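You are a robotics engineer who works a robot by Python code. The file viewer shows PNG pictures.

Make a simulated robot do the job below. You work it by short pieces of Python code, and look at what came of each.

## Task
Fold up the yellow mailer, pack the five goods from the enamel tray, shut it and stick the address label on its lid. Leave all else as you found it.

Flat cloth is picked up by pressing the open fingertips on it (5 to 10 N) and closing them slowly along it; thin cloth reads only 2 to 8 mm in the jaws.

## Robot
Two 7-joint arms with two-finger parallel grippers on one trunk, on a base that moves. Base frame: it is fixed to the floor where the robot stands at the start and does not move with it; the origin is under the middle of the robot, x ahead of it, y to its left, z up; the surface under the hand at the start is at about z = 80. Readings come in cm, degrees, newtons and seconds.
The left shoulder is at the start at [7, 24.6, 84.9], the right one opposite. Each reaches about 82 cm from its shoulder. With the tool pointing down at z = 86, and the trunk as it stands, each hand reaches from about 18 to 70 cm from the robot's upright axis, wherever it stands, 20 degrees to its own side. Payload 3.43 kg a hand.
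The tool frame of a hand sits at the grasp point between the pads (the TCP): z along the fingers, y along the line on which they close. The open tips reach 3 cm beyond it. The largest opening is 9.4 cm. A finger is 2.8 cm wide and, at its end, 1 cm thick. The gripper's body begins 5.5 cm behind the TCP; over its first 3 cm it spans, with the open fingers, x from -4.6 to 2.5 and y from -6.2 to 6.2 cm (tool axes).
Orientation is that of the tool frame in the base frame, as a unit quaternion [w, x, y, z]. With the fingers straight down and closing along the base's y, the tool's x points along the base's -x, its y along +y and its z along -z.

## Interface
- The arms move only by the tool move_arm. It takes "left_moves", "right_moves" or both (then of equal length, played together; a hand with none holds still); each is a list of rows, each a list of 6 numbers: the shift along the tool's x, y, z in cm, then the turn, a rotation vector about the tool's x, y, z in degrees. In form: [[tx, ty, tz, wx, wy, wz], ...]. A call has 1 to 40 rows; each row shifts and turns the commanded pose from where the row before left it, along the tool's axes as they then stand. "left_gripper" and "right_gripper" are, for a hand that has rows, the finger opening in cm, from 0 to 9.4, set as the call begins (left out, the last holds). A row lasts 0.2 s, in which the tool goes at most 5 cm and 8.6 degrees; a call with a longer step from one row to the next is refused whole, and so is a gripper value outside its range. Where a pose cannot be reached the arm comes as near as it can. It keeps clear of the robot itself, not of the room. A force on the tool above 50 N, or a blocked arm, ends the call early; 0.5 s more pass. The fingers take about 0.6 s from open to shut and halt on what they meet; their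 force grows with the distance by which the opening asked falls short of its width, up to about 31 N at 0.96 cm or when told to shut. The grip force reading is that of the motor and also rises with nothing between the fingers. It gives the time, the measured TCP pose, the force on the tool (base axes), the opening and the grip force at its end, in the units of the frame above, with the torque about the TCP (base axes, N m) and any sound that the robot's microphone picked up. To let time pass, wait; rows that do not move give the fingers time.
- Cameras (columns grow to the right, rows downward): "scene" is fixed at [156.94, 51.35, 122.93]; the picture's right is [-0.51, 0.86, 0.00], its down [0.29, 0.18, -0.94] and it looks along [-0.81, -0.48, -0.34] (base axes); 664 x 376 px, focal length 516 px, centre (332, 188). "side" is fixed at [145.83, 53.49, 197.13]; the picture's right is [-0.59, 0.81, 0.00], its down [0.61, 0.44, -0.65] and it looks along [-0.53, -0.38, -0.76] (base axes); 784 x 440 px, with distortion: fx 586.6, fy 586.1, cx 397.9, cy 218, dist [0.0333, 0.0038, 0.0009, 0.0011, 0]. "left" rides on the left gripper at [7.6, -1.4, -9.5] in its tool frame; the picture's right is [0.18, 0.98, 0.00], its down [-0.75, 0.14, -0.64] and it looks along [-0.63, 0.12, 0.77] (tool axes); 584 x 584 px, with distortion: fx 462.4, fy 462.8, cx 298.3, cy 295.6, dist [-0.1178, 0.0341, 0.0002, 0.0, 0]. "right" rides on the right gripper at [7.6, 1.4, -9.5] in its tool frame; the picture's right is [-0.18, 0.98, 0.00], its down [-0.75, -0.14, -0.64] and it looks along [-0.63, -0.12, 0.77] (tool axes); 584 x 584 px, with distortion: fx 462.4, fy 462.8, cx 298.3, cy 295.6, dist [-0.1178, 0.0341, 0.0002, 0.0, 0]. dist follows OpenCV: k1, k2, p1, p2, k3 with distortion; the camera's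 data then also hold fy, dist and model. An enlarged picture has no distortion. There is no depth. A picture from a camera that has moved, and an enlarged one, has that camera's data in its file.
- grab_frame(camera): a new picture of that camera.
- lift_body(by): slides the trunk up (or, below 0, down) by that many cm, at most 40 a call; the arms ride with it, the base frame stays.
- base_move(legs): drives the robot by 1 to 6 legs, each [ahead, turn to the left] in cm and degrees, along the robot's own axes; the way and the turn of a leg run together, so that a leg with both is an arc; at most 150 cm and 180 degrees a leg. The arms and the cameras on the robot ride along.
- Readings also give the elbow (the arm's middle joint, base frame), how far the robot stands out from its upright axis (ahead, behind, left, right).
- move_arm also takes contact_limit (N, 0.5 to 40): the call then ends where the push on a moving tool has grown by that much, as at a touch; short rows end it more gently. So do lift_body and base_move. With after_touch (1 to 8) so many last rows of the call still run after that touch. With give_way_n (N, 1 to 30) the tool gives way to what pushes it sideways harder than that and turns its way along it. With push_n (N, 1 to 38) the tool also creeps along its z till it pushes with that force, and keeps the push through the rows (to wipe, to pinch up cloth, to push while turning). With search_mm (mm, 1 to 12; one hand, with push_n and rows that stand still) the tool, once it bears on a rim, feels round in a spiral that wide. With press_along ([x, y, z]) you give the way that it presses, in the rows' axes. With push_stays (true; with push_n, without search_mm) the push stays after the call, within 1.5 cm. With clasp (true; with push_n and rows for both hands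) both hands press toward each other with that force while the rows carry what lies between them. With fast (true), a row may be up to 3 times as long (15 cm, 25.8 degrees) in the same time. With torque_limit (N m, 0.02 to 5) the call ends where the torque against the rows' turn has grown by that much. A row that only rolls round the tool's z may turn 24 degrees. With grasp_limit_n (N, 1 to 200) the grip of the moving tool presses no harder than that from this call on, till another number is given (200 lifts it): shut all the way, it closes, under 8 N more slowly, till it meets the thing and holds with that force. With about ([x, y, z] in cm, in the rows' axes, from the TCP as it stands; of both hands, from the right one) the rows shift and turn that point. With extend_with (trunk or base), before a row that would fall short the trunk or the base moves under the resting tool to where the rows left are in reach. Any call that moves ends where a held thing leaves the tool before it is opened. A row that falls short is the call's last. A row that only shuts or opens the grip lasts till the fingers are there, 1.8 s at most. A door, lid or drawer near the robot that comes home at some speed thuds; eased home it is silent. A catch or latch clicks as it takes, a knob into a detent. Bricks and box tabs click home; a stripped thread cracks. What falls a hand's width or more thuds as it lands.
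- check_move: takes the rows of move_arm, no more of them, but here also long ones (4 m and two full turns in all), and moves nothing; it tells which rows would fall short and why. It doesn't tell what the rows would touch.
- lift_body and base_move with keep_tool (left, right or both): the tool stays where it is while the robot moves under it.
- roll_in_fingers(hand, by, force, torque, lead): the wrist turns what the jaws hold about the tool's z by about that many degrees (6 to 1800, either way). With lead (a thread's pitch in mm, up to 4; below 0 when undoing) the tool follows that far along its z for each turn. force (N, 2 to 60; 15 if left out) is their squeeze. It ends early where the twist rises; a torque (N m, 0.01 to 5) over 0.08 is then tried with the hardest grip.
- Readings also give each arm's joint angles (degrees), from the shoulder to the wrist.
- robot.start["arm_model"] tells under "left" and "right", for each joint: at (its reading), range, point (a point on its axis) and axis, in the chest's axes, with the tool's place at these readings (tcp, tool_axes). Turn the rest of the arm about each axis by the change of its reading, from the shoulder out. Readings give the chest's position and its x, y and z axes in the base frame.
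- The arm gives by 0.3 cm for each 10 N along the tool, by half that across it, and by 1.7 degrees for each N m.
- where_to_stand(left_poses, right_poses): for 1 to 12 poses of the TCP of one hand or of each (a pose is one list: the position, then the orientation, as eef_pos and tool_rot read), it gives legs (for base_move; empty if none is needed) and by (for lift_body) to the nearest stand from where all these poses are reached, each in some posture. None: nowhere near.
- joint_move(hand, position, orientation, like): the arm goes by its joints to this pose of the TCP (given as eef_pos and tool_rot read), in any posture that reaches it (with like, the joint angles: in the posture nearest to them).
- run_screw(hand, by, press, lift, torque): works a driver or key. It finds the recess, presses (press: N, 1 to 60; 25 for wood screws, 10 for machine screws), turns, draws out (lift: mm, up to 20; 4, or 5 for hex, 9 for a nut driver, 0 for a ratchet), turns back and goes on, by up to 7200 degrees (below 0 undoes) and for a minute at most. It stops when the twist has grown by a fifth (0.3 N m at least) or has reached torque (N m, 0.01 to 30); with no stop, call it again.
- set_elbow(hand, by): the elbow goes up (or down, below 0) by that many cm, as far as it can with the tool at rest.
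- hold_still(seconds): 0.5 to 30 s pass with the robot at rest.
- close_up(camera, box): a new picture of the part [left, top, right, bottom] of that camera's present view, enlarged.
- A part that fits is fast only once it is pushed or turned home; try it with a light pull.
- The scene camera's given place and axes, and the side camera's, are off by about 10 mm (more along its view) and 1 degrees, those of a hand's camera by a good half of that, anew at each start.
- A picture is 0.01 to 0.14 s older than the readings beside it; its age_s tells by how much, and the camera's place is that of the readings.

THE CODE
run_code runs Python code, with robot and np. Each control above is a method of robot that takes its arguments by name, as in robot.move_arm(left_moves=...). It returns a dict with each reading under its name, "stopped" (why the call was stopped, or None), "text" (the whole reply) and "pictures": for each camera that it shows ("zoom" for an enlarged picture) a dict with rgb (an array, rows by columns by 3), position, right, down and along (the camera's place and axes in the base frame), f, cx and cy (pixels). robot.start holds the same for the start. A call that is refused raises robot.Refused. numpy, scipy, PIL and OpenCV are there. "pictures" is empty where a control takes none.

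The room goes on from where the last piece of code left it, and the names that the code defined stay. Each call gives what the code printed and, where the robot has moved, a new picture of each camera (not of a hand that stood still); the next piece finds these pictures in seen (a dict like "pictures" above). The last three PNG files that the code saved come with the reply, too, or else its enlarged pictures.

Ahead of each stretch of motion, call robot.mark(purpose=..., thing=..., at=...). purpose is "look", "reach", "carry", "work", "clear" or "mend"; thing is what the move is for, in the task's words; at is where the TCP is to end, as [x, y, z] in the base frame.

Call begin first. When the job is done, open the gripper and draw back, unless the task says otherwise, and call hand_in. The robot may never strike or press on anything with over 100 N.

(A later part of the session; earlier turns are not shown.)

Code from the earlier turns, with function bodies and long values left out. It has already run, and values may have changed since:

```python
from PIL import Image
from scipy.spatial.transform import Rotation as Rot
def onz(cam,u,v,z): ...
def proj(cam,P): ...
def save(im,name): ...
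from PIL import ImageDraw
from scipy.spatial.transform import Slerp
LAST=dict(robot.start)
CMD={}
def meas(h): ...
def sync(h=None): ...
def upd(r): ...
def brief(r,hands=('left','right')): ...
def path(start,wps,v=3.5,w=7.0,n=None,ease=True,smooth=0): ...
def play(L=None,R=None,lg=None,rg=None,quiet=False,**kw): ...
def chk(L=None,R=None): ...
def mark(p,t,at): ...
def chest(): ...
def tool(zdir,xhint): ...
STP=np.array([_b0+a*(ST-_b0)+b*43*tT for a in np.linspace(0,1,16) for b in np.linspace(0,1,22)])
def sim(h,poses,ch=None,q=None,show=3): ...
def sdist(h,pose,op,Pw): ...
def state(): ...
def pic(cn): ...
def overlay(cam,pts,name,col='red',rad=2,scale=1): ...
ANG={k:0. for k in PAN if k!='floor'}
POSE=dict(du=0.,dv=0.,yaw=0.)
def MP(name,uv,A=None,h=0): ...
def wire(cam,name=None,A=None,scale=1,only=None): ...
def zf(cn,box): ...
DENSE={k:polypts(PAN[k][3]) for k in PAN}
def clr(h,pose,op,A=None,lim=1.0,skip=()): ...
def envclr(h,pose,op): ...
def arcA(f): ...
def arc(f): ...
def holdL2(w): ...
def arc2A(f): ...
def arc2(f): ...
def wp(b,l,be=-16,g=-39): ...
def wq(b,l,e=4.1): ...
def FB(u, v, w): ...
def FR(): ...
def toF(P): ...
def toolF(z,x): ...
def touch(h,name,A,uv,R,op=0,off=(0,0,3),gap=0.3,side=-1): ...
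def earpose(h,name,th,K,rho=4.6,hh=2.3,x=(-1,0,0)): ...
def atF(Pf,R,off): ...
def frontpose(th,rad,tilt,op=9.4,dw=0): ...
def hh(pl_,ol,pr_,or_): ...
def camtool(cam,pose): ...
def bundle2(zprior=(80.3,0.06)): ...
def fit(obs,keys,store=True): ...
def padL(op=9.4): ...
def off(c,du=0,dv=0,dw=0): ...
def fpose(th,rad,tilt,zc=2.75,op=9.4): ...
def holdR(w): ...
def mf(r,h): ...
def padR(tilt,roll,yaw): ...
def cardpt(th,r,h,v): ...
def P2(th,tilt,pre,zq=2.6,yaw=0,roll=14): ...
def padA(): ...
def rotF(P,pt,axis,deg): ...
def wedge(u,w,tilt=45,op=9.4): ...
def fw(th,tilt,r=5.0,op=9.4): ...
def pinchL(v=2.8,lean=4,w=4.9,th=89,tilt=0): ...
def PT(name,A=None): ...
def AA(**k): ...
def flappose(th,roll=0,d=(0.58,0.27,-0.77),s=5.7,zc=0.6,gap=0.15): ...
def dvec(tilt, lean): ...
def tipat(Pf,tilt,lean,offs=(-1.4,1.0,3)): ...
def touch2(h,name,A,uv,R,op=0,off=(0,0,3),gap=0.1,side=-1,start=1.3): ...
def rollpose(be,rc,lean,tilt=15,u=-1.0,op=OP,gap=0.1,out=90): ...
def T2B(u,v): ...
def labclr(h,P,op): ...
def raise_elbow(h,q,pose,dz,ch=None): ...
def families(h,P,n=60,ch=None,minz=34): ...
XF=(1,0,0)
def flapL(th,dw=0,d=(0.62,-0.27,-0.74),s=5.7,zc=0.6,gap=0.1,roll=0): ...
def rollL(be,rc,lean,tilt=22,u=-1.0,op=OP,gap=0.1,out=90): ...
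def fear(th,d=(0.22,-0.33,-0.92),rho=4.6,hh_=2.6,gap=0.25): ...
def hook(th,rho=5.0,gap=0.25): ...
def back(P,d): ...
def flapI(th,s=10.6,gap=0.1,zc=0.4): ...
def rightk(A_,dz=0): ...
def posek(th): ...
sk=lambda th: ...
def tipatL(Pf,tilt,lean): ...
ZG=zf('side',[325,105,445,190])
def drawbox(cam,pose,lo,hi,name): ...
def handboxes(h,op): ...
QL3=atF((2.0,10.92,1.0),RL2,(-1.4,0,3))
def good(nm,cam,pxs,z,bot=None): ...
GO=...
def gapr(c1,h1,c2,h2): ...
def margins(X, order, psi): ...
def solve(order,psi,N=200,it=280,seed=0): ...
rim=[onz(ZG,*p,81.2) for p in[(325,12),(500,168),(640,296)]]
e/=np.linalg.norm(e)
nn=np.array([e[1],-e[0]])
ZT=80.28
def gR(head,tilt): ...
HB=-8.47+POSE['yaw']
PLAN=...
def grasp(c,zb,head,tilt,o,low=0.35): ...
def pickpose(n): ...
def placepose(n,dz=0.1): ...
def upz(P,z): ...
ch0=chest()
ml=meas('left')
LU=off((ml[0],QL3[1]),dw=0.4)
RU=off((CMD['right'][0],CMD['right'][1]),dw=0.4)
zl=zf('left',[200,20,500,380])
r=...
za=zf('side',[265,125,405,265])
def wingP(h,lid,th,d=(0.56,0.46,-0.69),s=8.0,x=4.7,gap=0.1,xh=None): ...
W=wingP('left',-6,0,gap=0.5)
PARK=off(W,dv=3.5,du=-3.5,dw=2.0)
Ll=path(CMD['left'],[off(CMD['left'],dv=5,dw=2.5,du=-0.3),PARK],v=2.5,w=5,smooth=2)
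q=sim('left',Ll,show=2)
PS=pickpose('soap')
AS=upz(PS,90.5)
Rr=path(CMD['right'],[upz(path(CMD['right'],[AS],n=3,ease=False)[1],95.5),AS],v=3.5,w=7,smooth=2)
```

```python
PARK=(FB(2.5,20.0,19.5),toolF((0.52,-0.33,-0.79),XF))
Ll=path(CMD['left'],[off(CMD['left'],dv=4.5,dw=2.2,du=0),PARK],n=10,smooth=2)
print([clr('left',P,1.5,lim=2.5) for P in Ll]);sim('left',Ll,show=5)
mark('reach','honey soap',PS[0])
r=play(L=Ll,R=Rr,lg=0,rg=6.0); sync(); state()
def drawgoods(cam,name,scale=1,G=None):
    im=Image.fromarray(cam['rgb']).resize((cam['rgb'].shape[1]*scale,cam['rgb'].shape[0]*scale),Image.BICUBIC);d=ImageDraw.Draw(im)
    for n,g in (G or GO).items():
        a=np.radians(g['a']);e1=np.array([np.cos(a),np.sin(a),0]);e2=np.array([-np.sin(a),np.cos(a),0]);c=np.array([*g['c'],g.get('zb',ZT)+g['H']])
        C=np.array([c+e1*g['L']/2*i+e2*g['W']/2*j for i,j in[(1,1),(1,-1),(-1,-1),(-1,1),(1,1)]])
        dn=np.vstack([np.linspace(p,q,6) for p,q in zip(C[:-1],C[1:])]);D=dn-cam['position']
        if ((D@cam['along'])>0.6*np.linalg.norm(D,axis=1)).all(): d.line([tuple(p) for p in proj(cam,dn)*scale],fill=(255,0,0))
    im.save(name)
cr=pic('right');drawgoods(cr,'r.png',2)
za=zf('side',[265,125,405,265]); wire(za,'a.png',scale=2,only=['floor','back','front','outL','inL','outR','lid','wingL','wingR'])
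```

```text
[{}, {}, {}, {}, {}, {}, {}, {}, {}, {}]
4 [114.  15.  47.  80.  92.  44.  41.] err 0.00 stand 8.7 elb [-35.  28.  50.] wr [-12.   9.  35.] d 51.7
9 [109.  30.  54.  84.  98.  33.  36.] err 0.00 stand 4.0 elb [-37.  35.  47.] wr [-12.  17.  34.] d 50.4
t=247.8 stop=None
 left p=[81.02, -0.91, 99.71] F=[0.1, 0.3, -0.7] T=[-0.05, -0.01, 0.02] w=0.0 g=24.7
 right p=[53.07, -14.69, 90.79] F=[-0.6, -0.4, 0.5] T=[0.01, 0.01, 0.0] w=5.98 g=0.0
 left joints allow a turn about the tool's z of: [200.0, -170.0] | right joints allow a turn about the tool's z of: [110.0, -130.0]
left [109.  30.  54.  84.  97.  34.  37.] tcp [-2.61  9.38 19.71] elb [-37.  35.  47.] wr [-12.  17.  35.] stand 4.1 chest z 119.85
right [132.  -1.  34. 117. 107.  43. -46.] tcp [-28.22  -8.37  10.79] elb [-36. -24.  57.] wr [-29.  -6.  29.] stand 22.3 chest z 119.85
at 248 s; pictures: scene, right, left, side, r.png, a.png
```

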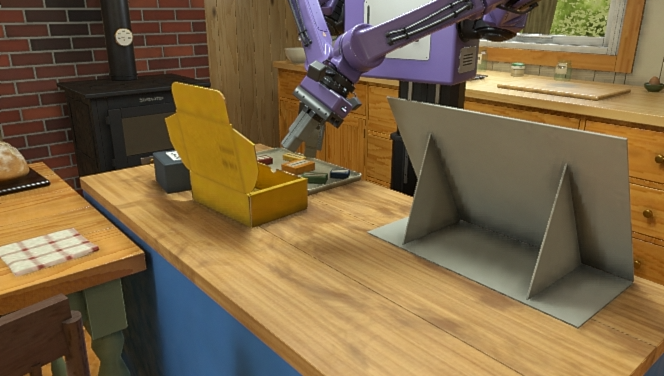

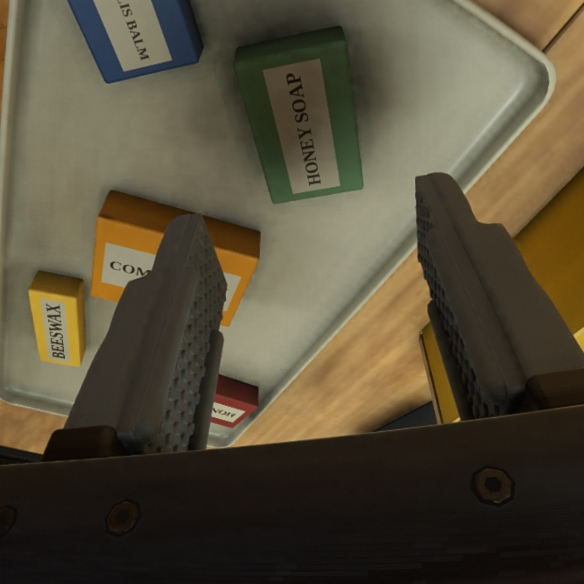

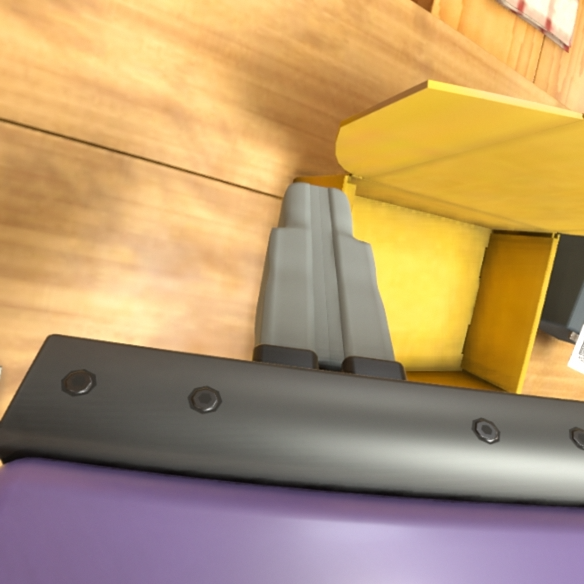

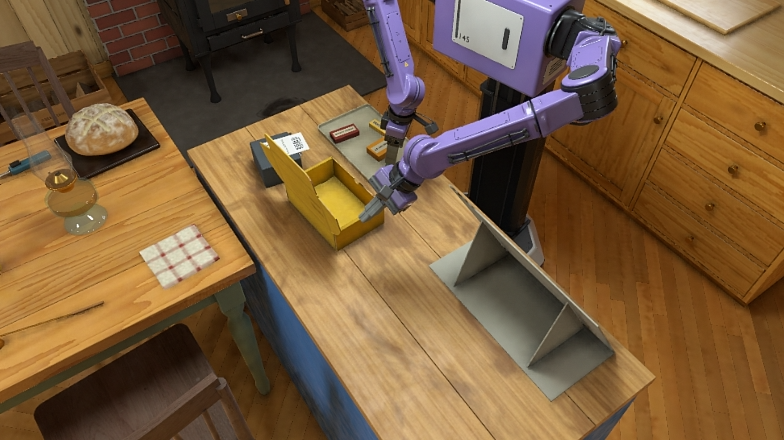

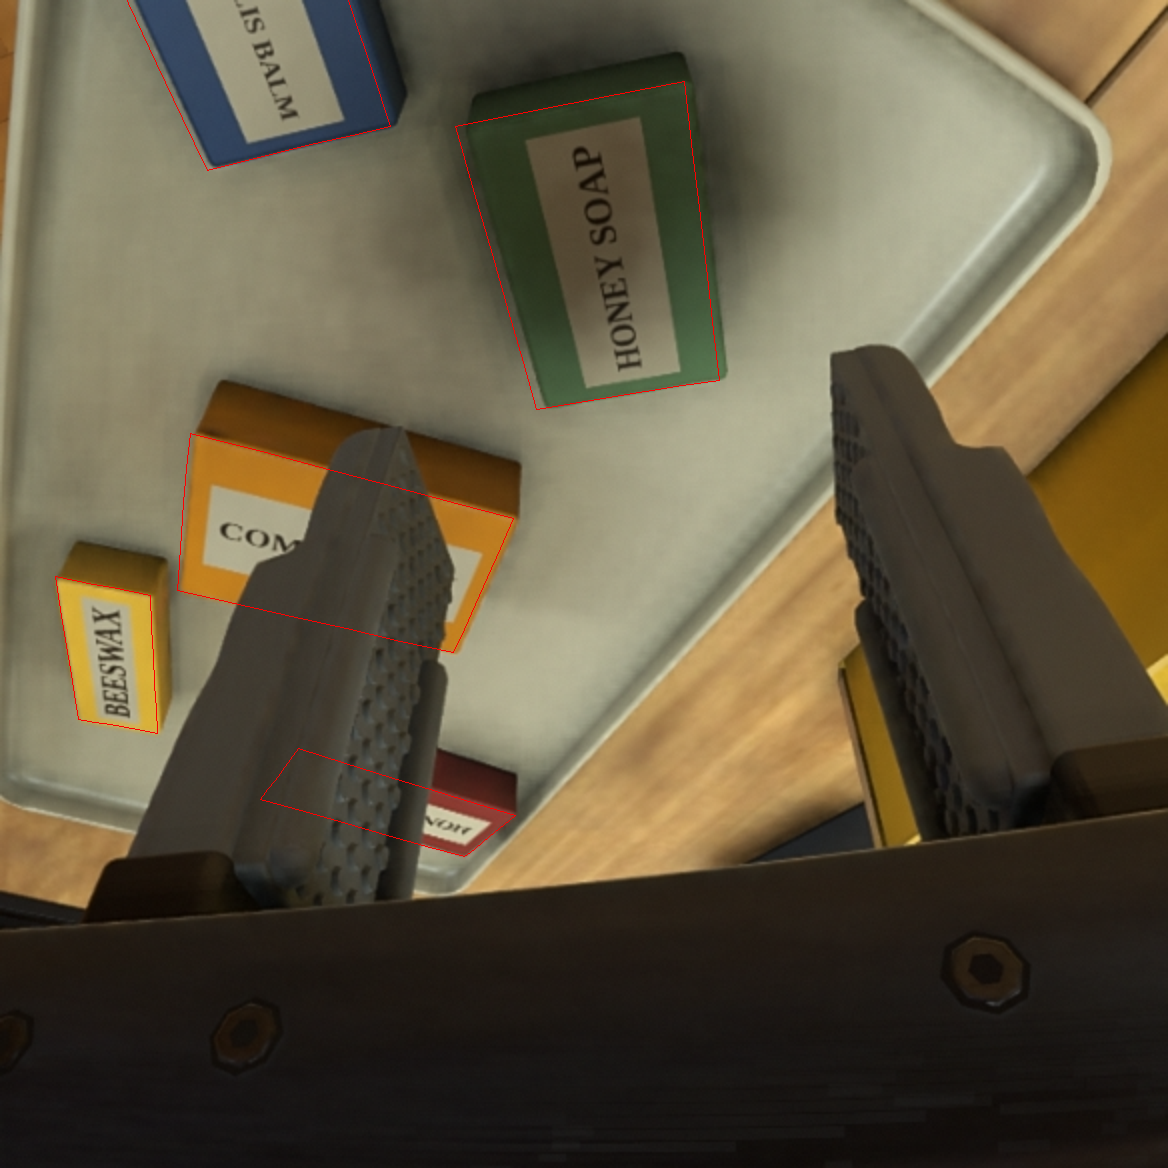

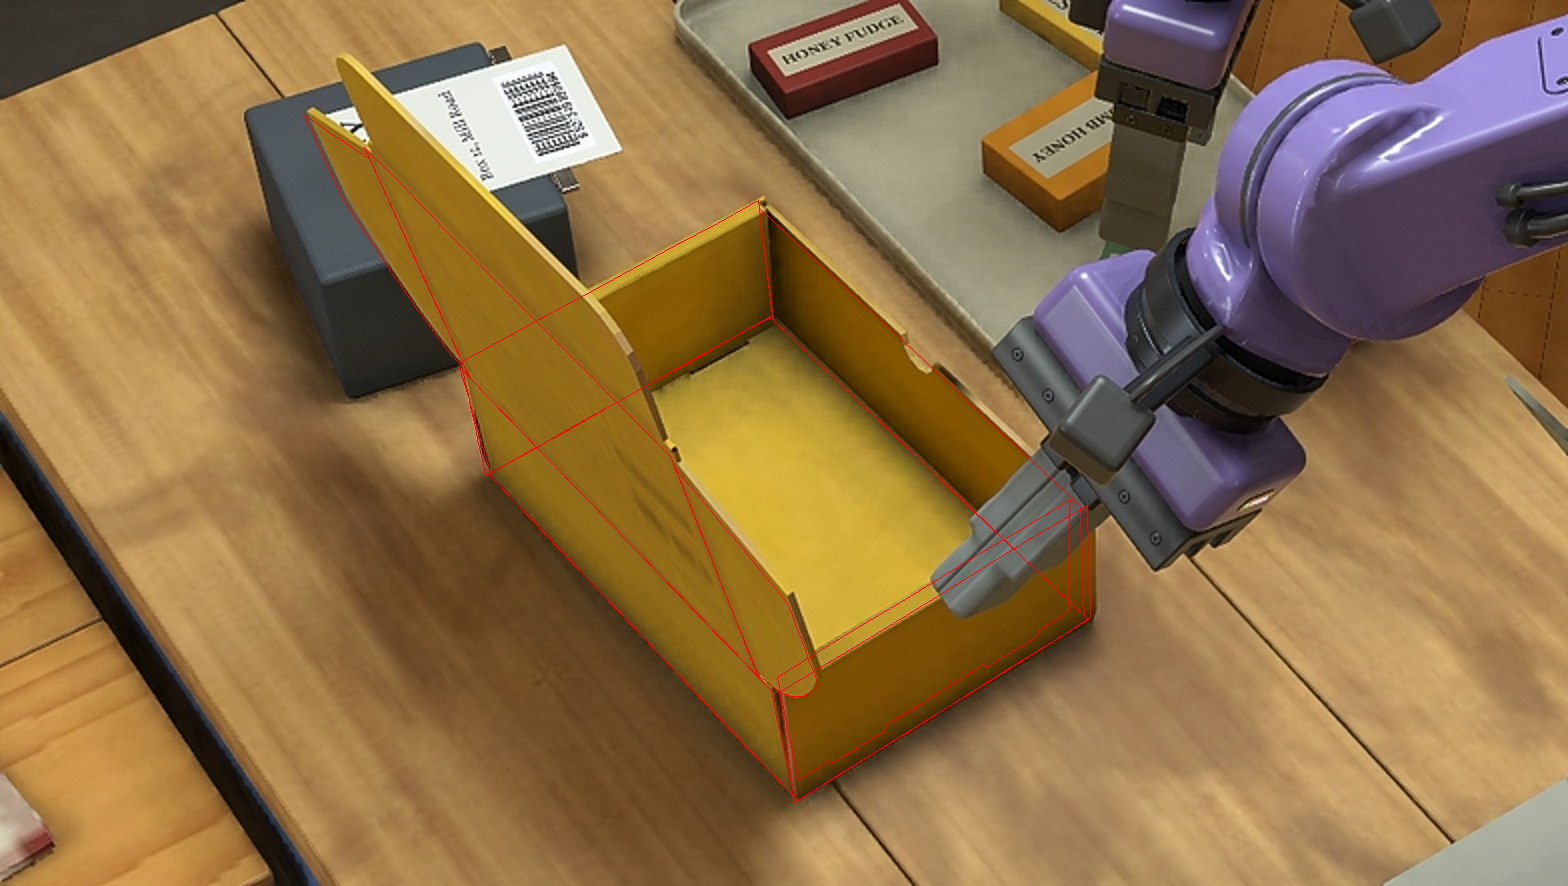

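```python
fit([(za,'outL',(7.45,11.25),(398.5,400),-0.15),(za,'outL',(-7.45,11.25),(547,309),-0.15),(za,'floor',(-7.15,-10.47),(387.5,161)),(za,'back',(7.3,-11),(244,236),-0.15),(za,'front',(-14.1,-1.1),(453,167.5)),(za,'front',(-14.1,1.1),(467,184))],['du','dv','yaw'])
HB=-8.47+POSE['yaw']
for n in PLAN: PLAN[n]=PLAN[n][:4]+(HB+(90 if n=='wax' else 180),)
GO['soap']['c']=(53.27,-14.88)
def lerp(a,b,f): return (a[0]+(b[0]-a[0])*f,Slerp([0,1],Rot.from_matrix([a[1],b[1]]))(f).as_matrix())
def carry(a,b,z=93.2,v=3.2,za_=None,zb_=None):
    wp=[upz(a,za_ or a[0][2]+3.5),upz(lerp(a,b,0.25),z),upz(lerp(a,b,0.9),z),upz(b,zb_ or z-1.8),upz(b,b[0][2]+1.2)]
    wp[2]=(wp[2][0],b[1])
    return path(a,wp,v=v,w=7,smooth=1)+[upz(b,b[0][2]+0.4),b]
def itemclr(n,rows,P0):
    g=GO[n];a=np.radians(g['a']);e1=np.array([np.cos(a),np.sin(a),0]);e2=np.array([-np.sin(a),np.cos(a),0])
    C=np.array([np.array([*g['c'],ZT])+e1*g['L']/2*i+e2*g['W']/2*j for i in np.linspace(-1,1,9) for j in np.linspace(-1,1,7)]);Cl=(C-P0[0])@P0[1]
    W=np.vstack([MP(k,DENSE[k]) for k in('front','outR','outL','spR','spL','inR','inL','back','lid')]);out=[]
    for P in rows:
        X=Cl@P[1].T+P[0];out.append(np.min(np.linalg.norm(X[:,None]-W[None],axis=2)))
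    return round(min(out),2)
def handclr(rows,op):
    m=(9,)
    for P in rows:
        for k,v in clr('right',P,op,lim=3,skip=('floor',)).items():
            if v[1]<m[0]:m=(v[1],k,v[0])
    return m
def pick(n):
    P=pickpose(n);mark('reach',NAME[n],P[0])
    rows=path(CMD['right'],[upz(P,P[0][2]+3),upz(P,P[0][2]+0.7)],v=2.5,smooth=1)+[P]
    r=play(R=rows,quiet=True);print('down',r['stopped'],r['right_ft_force'],meas('right')[0]-P[0])
    if r['stopped'] or abs(r['right_ft_force'][2])>3: return False
    r=play(R=[P],rg=0,grasp_limit_n=12,quiet=True);print('grip',r['right_gripper_width'],r['right_grasp_force'],r['right_ft_force'])
    return abs(r['right_gripper_width']-GO[n]['W'])<0.6
def place(n):
    Q=placepose(n);rows=carry(CMD['right'],Q)
    ic=itemclr(n,rows,CMD['right']);hc=handclr(rows,GO[n]['W']+0.4);print(ic,hc,len(rows))
    assert ic>0.5 and hc[0]>0.4
    mark('carry',NAME[n],Q[0]);r=play(R=rows);print(toF(meas('right')[0]),toF(Q[0]))
NAME=dict(soap='honey soap',wax='beeswax',fudge='honey fudge',comb='comb honey',balm='propolis balm')
if pick('soap'): place('soap')
cr=pic('right');wire(cr,'r.png',only=['floor','front','back','inL','inR'])
```

```text
{'du': -7.33, 'dv': -10.31, 'yaw': -6.52} res [-0.  1. -0. -0.  3.  0.  2.  1. -3. -0. -1. -2.]
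down None [-1.0, -0.7, -0.1] [-0.01 -0.07 -0.12]
grip 3.94 9.9 [0.3, -0.2, 0.2]
1.74 (2.81, 'front', 'body') 16
t=254.8 stop=None
 right p=[71.74, -18.41, 83.8] F=[-0.2, 0.4, -0.9] T=[0.04, 0.05, 0.0] w=3.96 g=10.0
 right joints allow a turn about the tool's z of: [320.0, -40.0]
[-1.98  0.79  3.8 ] [-2.12  0.85  3.89]
at 255 s; pictures: scene, right, side, r.png
```

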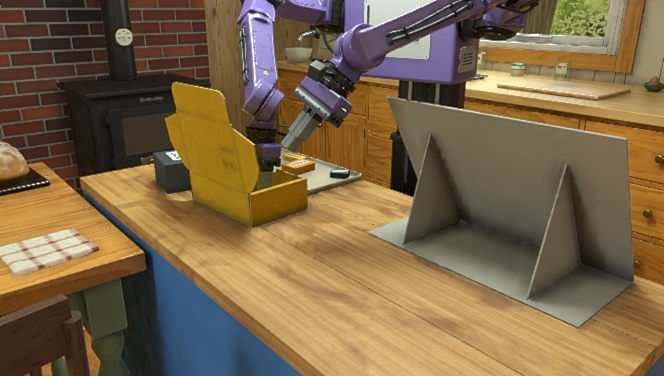

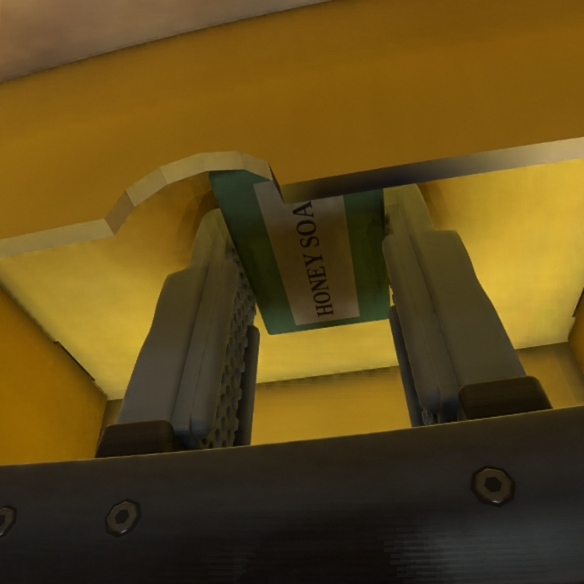

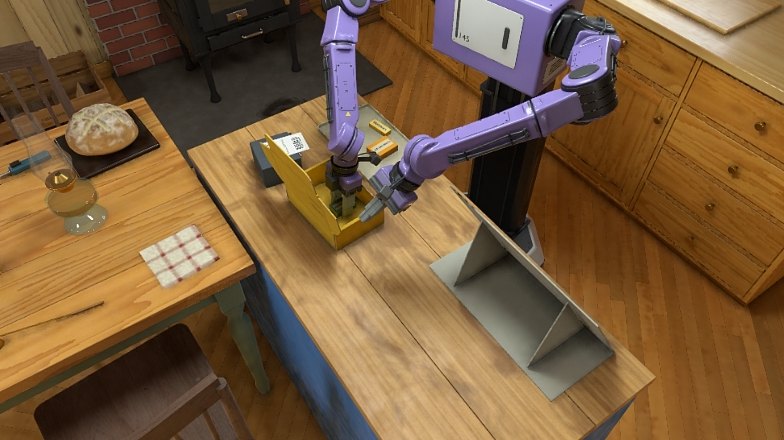

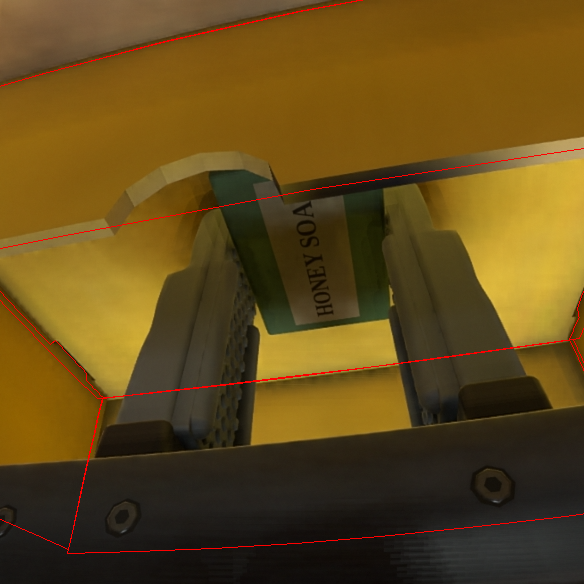

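```python
def leave(n,nxt=None,op=None,zt=89.5):
    c=CMD['right'];U=upz(c,91.3)
    mark('clear',NAME[n],U[0]);r=play(R=[c]+path(c,[U],n=4),rg=GO[n]['W']+0.8,quiet=True);print('up',r['stopped'],r['right_ft_force'])
    if nxt:
        P=pickpose(nxt);A=upz(P,zt);mark('reach',NAME[nxt],P[0])
        rows=path(U,[upz(lerp(U,A,0.15),93),upz(lerp(U,A,0.7),93),A],v=3.8,w=7.5,smooth=2)
        print(handclr(rows,op));r=play(R=rows,rg=op);sync('right');state()
leave('soap','wax',3.7)
cr=pic('right');drawgoods(cr,'r.png',2)
za=zf('side',[290,150,390,250]);save(za['rgb'],'a.png')
```

```text
up None [0.8, 1.0, -0.8]
(2.36, 'front', 'fm0')
  ! right off by [1.71 0.54 0.23] 3.1 deg
t=259.7 stop=None
 right p=[42.69, -28.86, 89.73] F=[-0.4, 0.2, -0.2] T=[0.0, 0.0, 0.02] w=3.69 g=0.0
 right hand out of reach, approached as far as the arm can: row 13 (row 13: joint 4 at its end (1 is at the shoulder); short by 1.8 cm and 3.0 degrees) | right joints allow a turn about the tool's z of: [240.0, -160.0]
left [109.  30.  54.  84.  97.  34.  37.] tcp [-2.64  9.37 19.72] elb [-37.  35.  47.] wr [-12.  17.  35.] stand 4.2 chest z 119.94
right [144.   9.   7. 144.  90.  13.  -6.] tcp [-36.4  -23.91   9.73] elb [-40. -31.  61.] wr [-36. -24.  29.] stand 38.3 chest z 119.94
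at 260 s; pictures: scene, right, side, r.png, a.png
```

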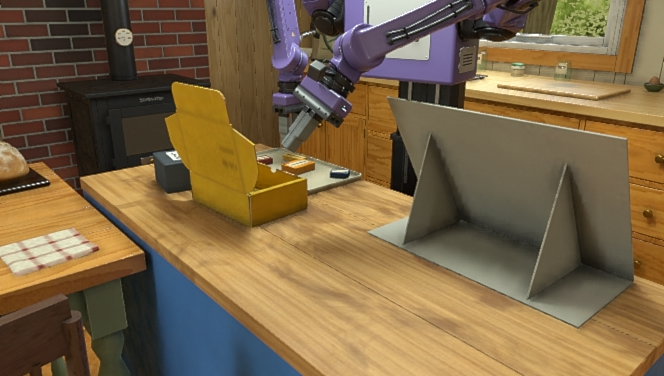

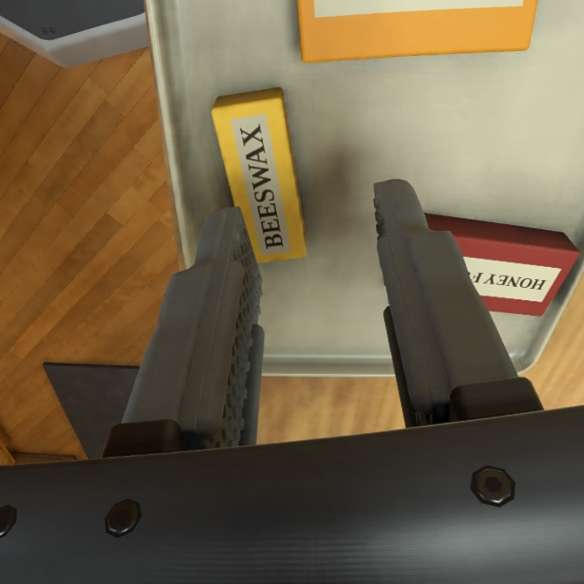

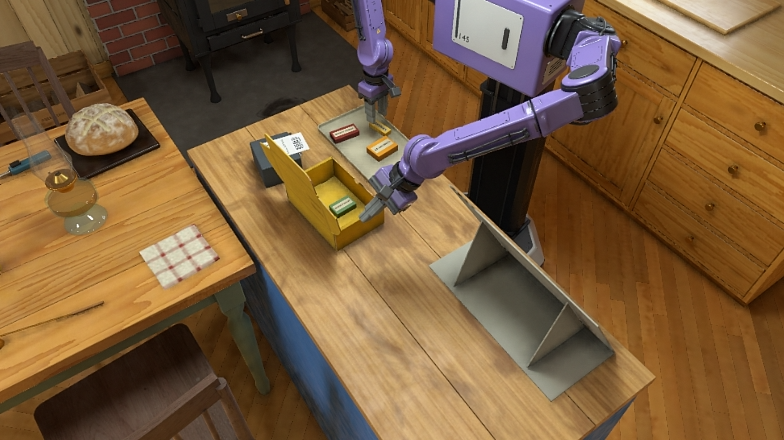

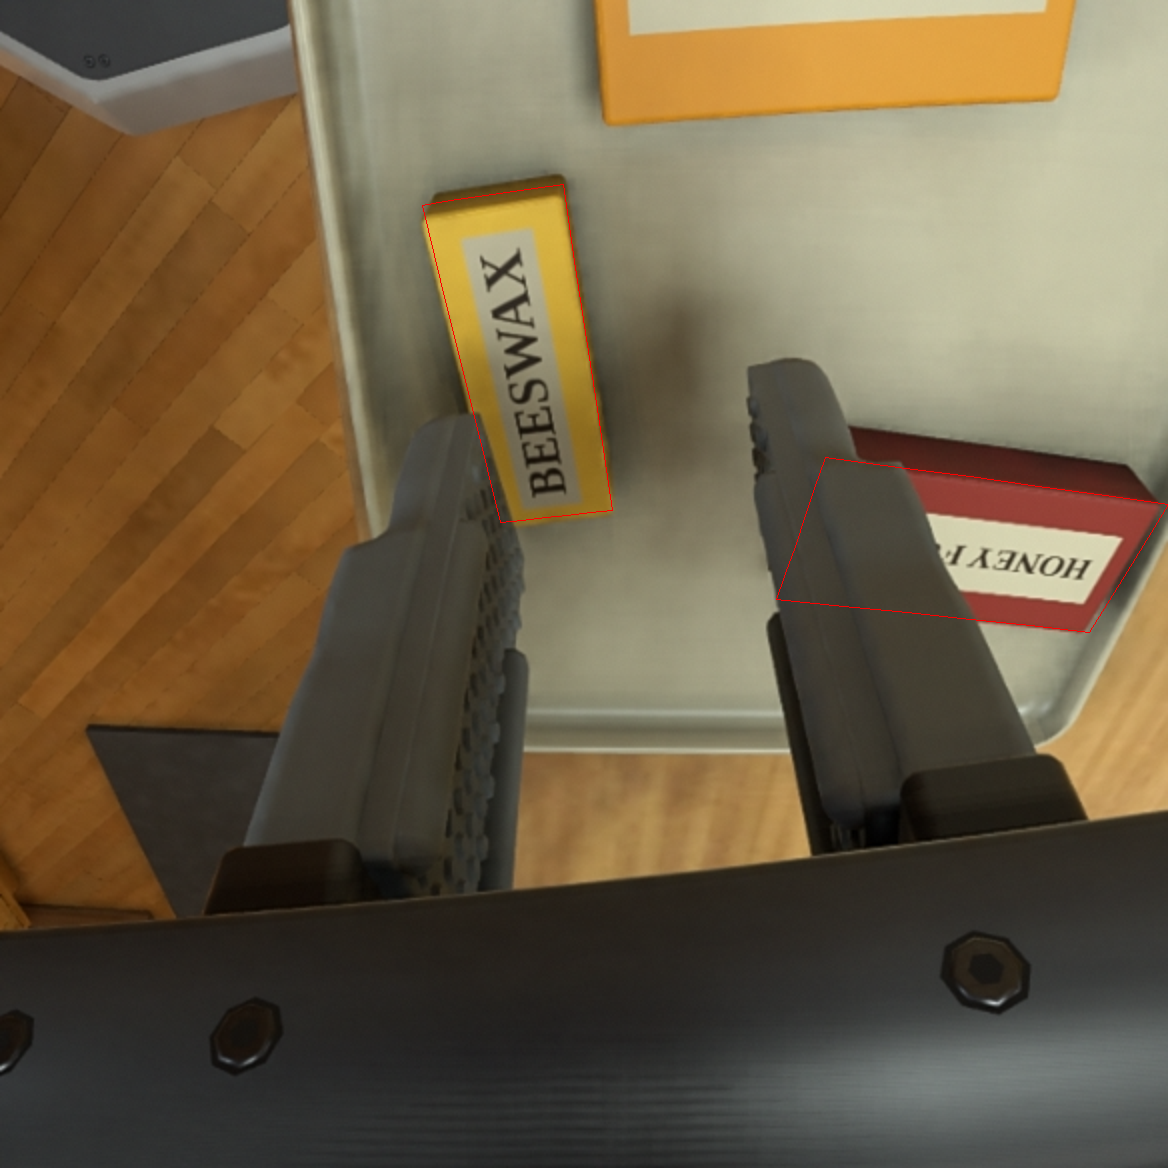

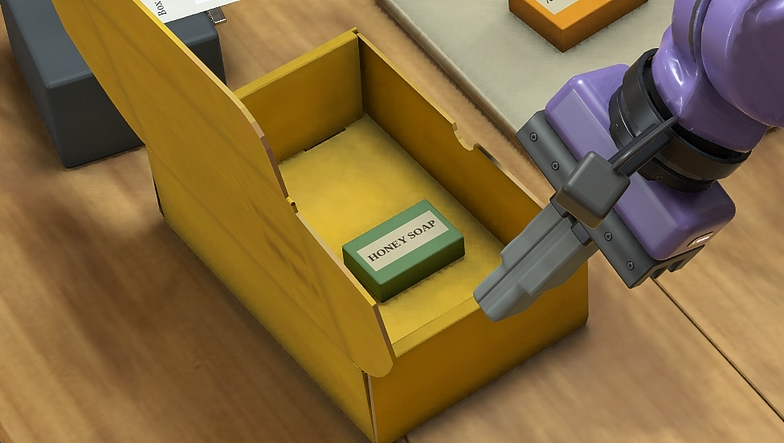

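```python
GO['wax']['c']=(41.1,-29.45)
P=pickpose('wax');rows=path(CMD['right'],[upz(P,P[0][2]+2.8),upz(P,P[0][2]+0.7)],v=2.0,smooth=0)+[P]
t1=chk(R=rows);print(t1)
def place(n,za_=None):
    Q=placepose(n);rows=carry(CMD['right'],Q,za_=za_)
    ic=itemclr(n,rows,CMD['right']);hc=handclr(rows,GO[n]['W']);t=chk(R=rows);print(ic,hc,len(rows),t)
    assert ic>0.5 and hc[0]>0.4 and t.startswith('every')
    mark('carry',NAME[n],Q[0]);r=play(R=rows);print(toF(meas('right')[0]),toF(Q[0]))
def grip(n,rows):
    P=rows[-1];mark('reach',NAME[n],P[0])
    r=play(R=rows,quiet=True);print('down',r['stopped'],r['right_ft_force'],meas('right')[0]-P[0])
    if r['stopped'] or abs(r['right_ft_force'][2])>3: return False
    r=play(R=[P],rg=0,grasp_limit_n=12,quiet=True);print('grip',r['right_gripper_width'],r['right_grasp_force'],r['right_ft_force'])
    return abs(r['right_gripper_width']-GO[n]['W'])<0.5
if t1.startswith('every') and grip('wax',rows): place('wax',za_=86.0)
```

```text
every row is in reach
down None [-0.1, -0.1, -0.9] [ 0.1   0.12 -0.01]
grip 2.54 10.8 [0.0, 0.5, -0.3]
1.57 (1.3, 'front', 'fm2') 16 every row is in reach
t=266.2 stop=None
 right p=[69.34, -24.18, 83.71] F=[-0.2, 0.0, -0.2] T=[-0.01, 0.01, 0.0] w=2.54 g=11.6
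 right joints allow a turn about the tool's z of: [250.0, -120.0]
[-2.81 -5.4   3.71] [-2.75 -5.4   3.75]
at 266 s; pictures: scene, right, side
```

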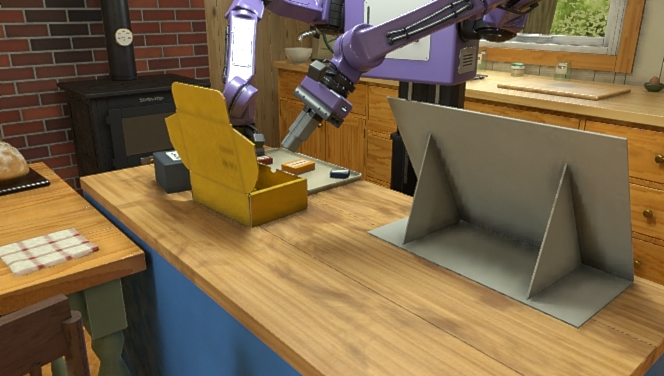

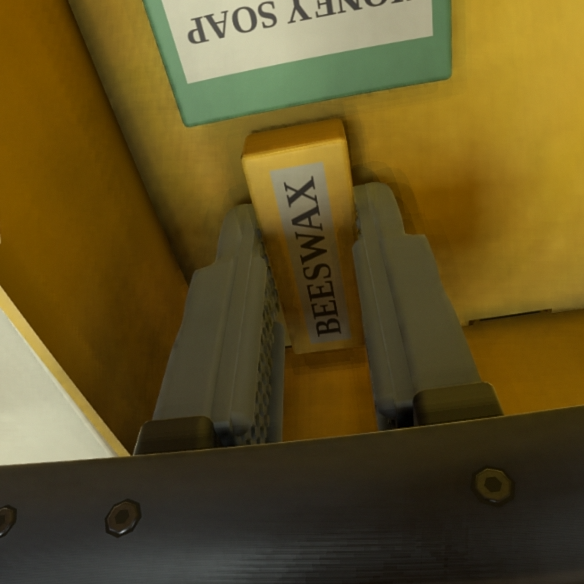

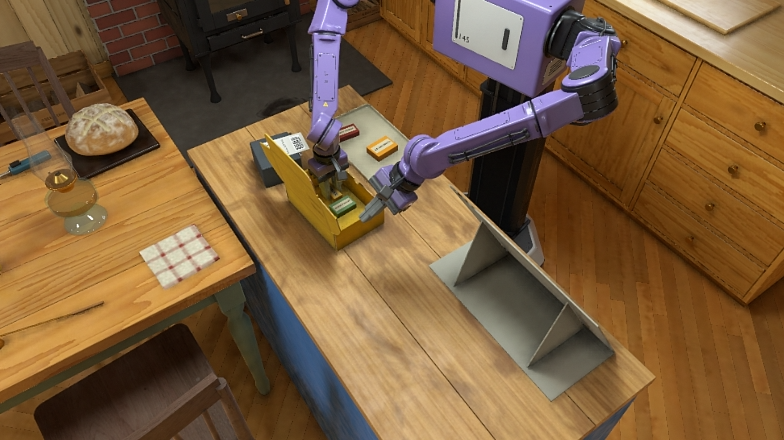

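```python
GO['fudge']['L']=7.9
def release(n):
    c=CMD['right'];U=upz(c,91.3)
    mark('clear',NAME[n],U[0]);r=play(R=[c]+path(c,[U],n=4),rg=GO[n]['W']+0.8,quiet=True);print('up',r['stopped'],r['right_ft_force']);return not r['stopped']
def fetch(n,op,zt=87.5):
    U=CMD['right'];P=pickpose(n)
    rows=path(U,[upz(lerp(U,P,0.15),93),upz(lerp(U,P,0.68),92.5),upz(P,zt),upz(P,P[0][2]+0.9)],v=3.8,w=7.5,smooth=1)+[upz(P,P[0][2]+0.3),P]
    t=chk(R=rows);lc=min(labclr('right',Q,op)[1] for Q in rows);print(handclr(rows,op),lc,len(rows),t);assert t.startswith('every') and lc>1.5
    mark('reach',NAME[n],P[0]);r=play(R=rows,rg=op,quiet=True);print('down',r['stopped'],r['right_ft_force'],meas('right')[0]-P[0])
    if r['stopped'] or abs(r['right_ft_force'][2])>3: return False
    r=play(R=[P],rg=0,grasp_limit_n=12,quiet=True);print('grip',r['right_gripper_width'],r['right_grasp_force'],r['right_ft_force'])
    return abs(r['right_gripper_width']-GO[n]['W'])<0.5
if release('wax') and fetch('fudge',5.6): place('fudge')
za=zf('side',[290,150,390,250]);save(za['rgb'],'a.png')
```

```text
up None [0.4, 0.8, 0.4]
(1.95, 'front', 'fm0') 5.6 15 every row is in reach
down None [0.7, 0.2, -0.2] [-0.2   0.09 -0.06]
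grip 3.96 11.6 [-0.3, -0.6, 0.9]
0.88 (1.15, 'spL', 'fp2') 18 every row is in reach
t=276.7 stop=None
 right p=[77.45, -15.2, 83.86] F=[-0.6, -0.2, -0.8] T=[0.02, -0.02, 0.01] w=3.96 g=11.1
 right joints allow a turn about the tool's z of: [330.0, -30.0]
[2.7  5.37 3.86] [2.78 5.5  3.91]
at 277 s; pictures: scene, right, side, a.png
```

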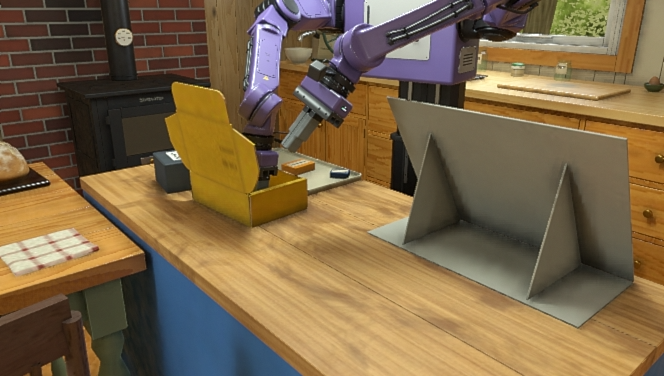

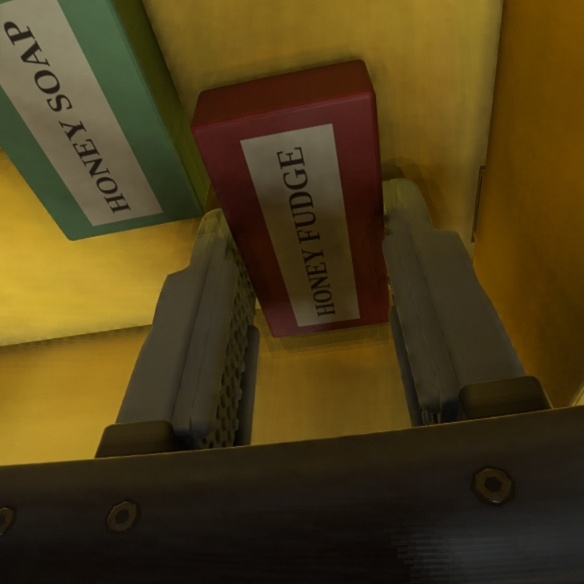

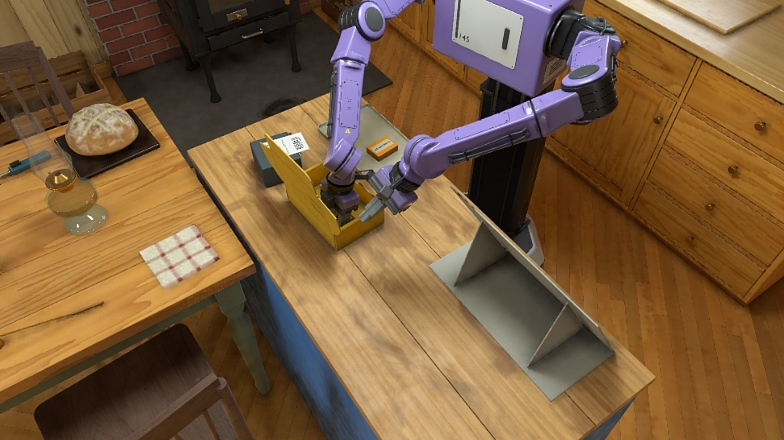

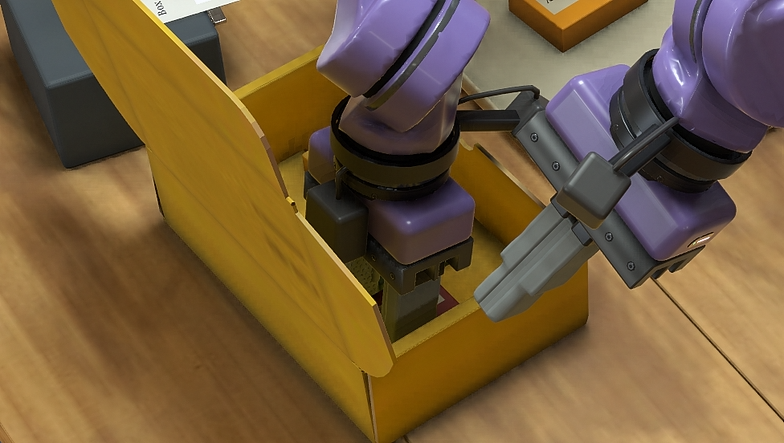

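```python
GO['comb']['c']=(48.05,-23.25)
if release('fudge') and fetch('comb',7.1): place('comb')
za=zf('side',[290,150,390,250]);save(za['rgb'],'a.png')
zb=zf('side',[395,140,455,190]);drawgoods(zb,'b.png',G={'balm':GO['balm']})
```

```text
up None [-0.8, -0.4, -0.1]
(2.33, 'spL', 'fp0') 11.4 13 every row is in reach
down None [0.1, -0.1, -1.3] [ 0.05 -0.06  0.04]
grip 5.49 10.0 [0.3, -0.4, 1.2]
0.84 (1.25, 'spR', 'fm2') 16 every row is in reach
t=286.7 stop=None
 right p=[75.06, -24.87, 83.76] F=[-0.3, -0.4, -0.8] T=[0.02, 0.01, -0.01] w=5.49 g=9.8
 right joints allow a turn about the tool's z of: [330.0, -30.0]
[ 2.9  -4.59  3.76] [ 2.88 -4.65  3.91]
at 287 s; pictures: scene, right, side, a.png, b.png
```

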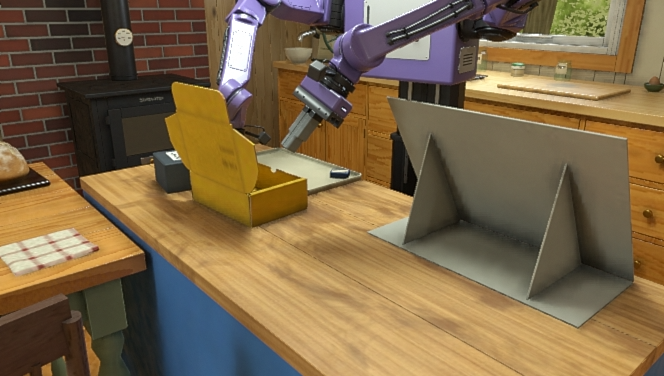

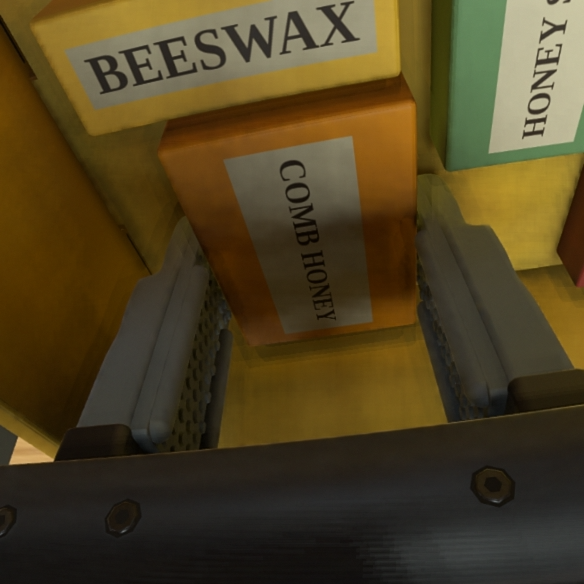

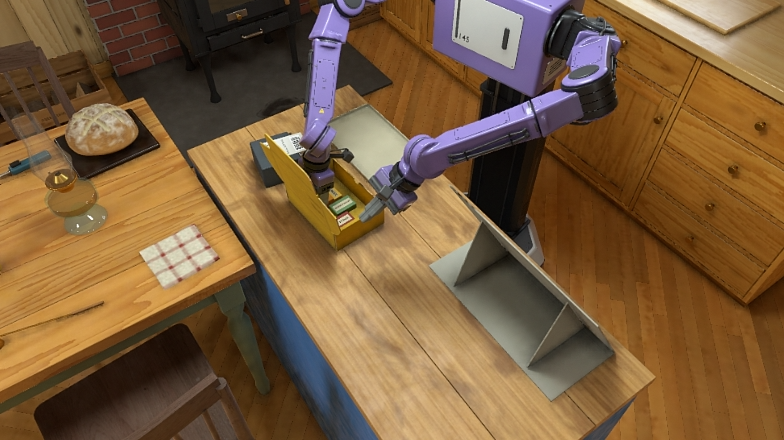

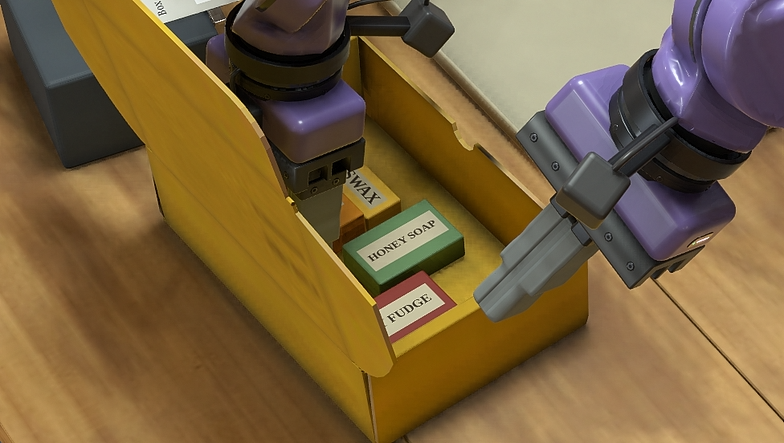

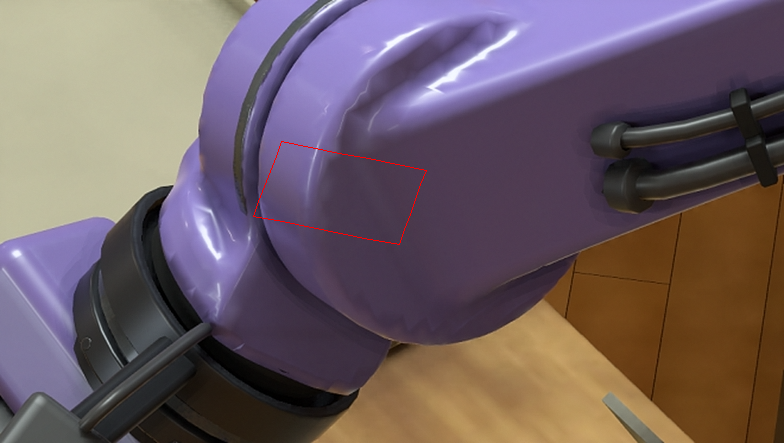

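```python
PLAN['balm']=(110,10,-1.15,(2.7,-4.6,2.42),HB+180)
GO['balm']['c']=(46.75,-11.28)
release('comb')
U=CMD['right'];P=pickpose('balm');A=upz(P,87.8)
rows=path(U,[upz(lerp(U,A,0.15),93),upz(lerp(U,A,0.7),92.5),A],v=3.8,w=7.5,smooth=2)
t=chk(R=rows+path(A,[P]));print(t,handclr(rows,4.5))
if t.startswith('every'):
    mark('reach',NAME['balm'],P[0]);r=play(R=rows,rg=4.5);sync('right');state()
cr=pic('right')
fp=np.array([P[0]+P[1]@np.array([x,y,3]) for x in(-1.4,1.4) for y in(-3.25,-2.25,2.25,3.25)])
im=overlay(cr,fp,None,col='lime');drawgoods({**cr,'rgb':im},'r.png',2,G={'balm':GO['balm']})
za=zf('side',[290,150,390,250]);save(za['rgb'],'a.png')
```

```text
up None [0.0, 0.2, -0.4]
every row is in reach (2.66, 'front', 'fm0')
t=291.5 stop=None
 right p=[46.74, -11.99, 87.7] F=[-0.2, -0.3, 0.1] T=[0.05, 0.0, 0.01] w=4.57 g=0.1
 right joints allow a turn about the tool's z of: [0.0, -140.0]
left [109.  30.  54.  84.  97.  34.  37.] tcp [-2.66  9.4  19.74] elb [-37.  35.  47.] wr [-12.  17.  35.] stand 4.1 chest z 119.91
right [135. -17.  36. 122. 110.  32. -27.] tcp [-34.88  -6.63   7.7 ] elb [-39. -16.  58.] wr [-36.  -4.  26.] stand 22.7 chest z 119.91
at 292 s; pictures: scene, right, side, r.png, a.png
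```

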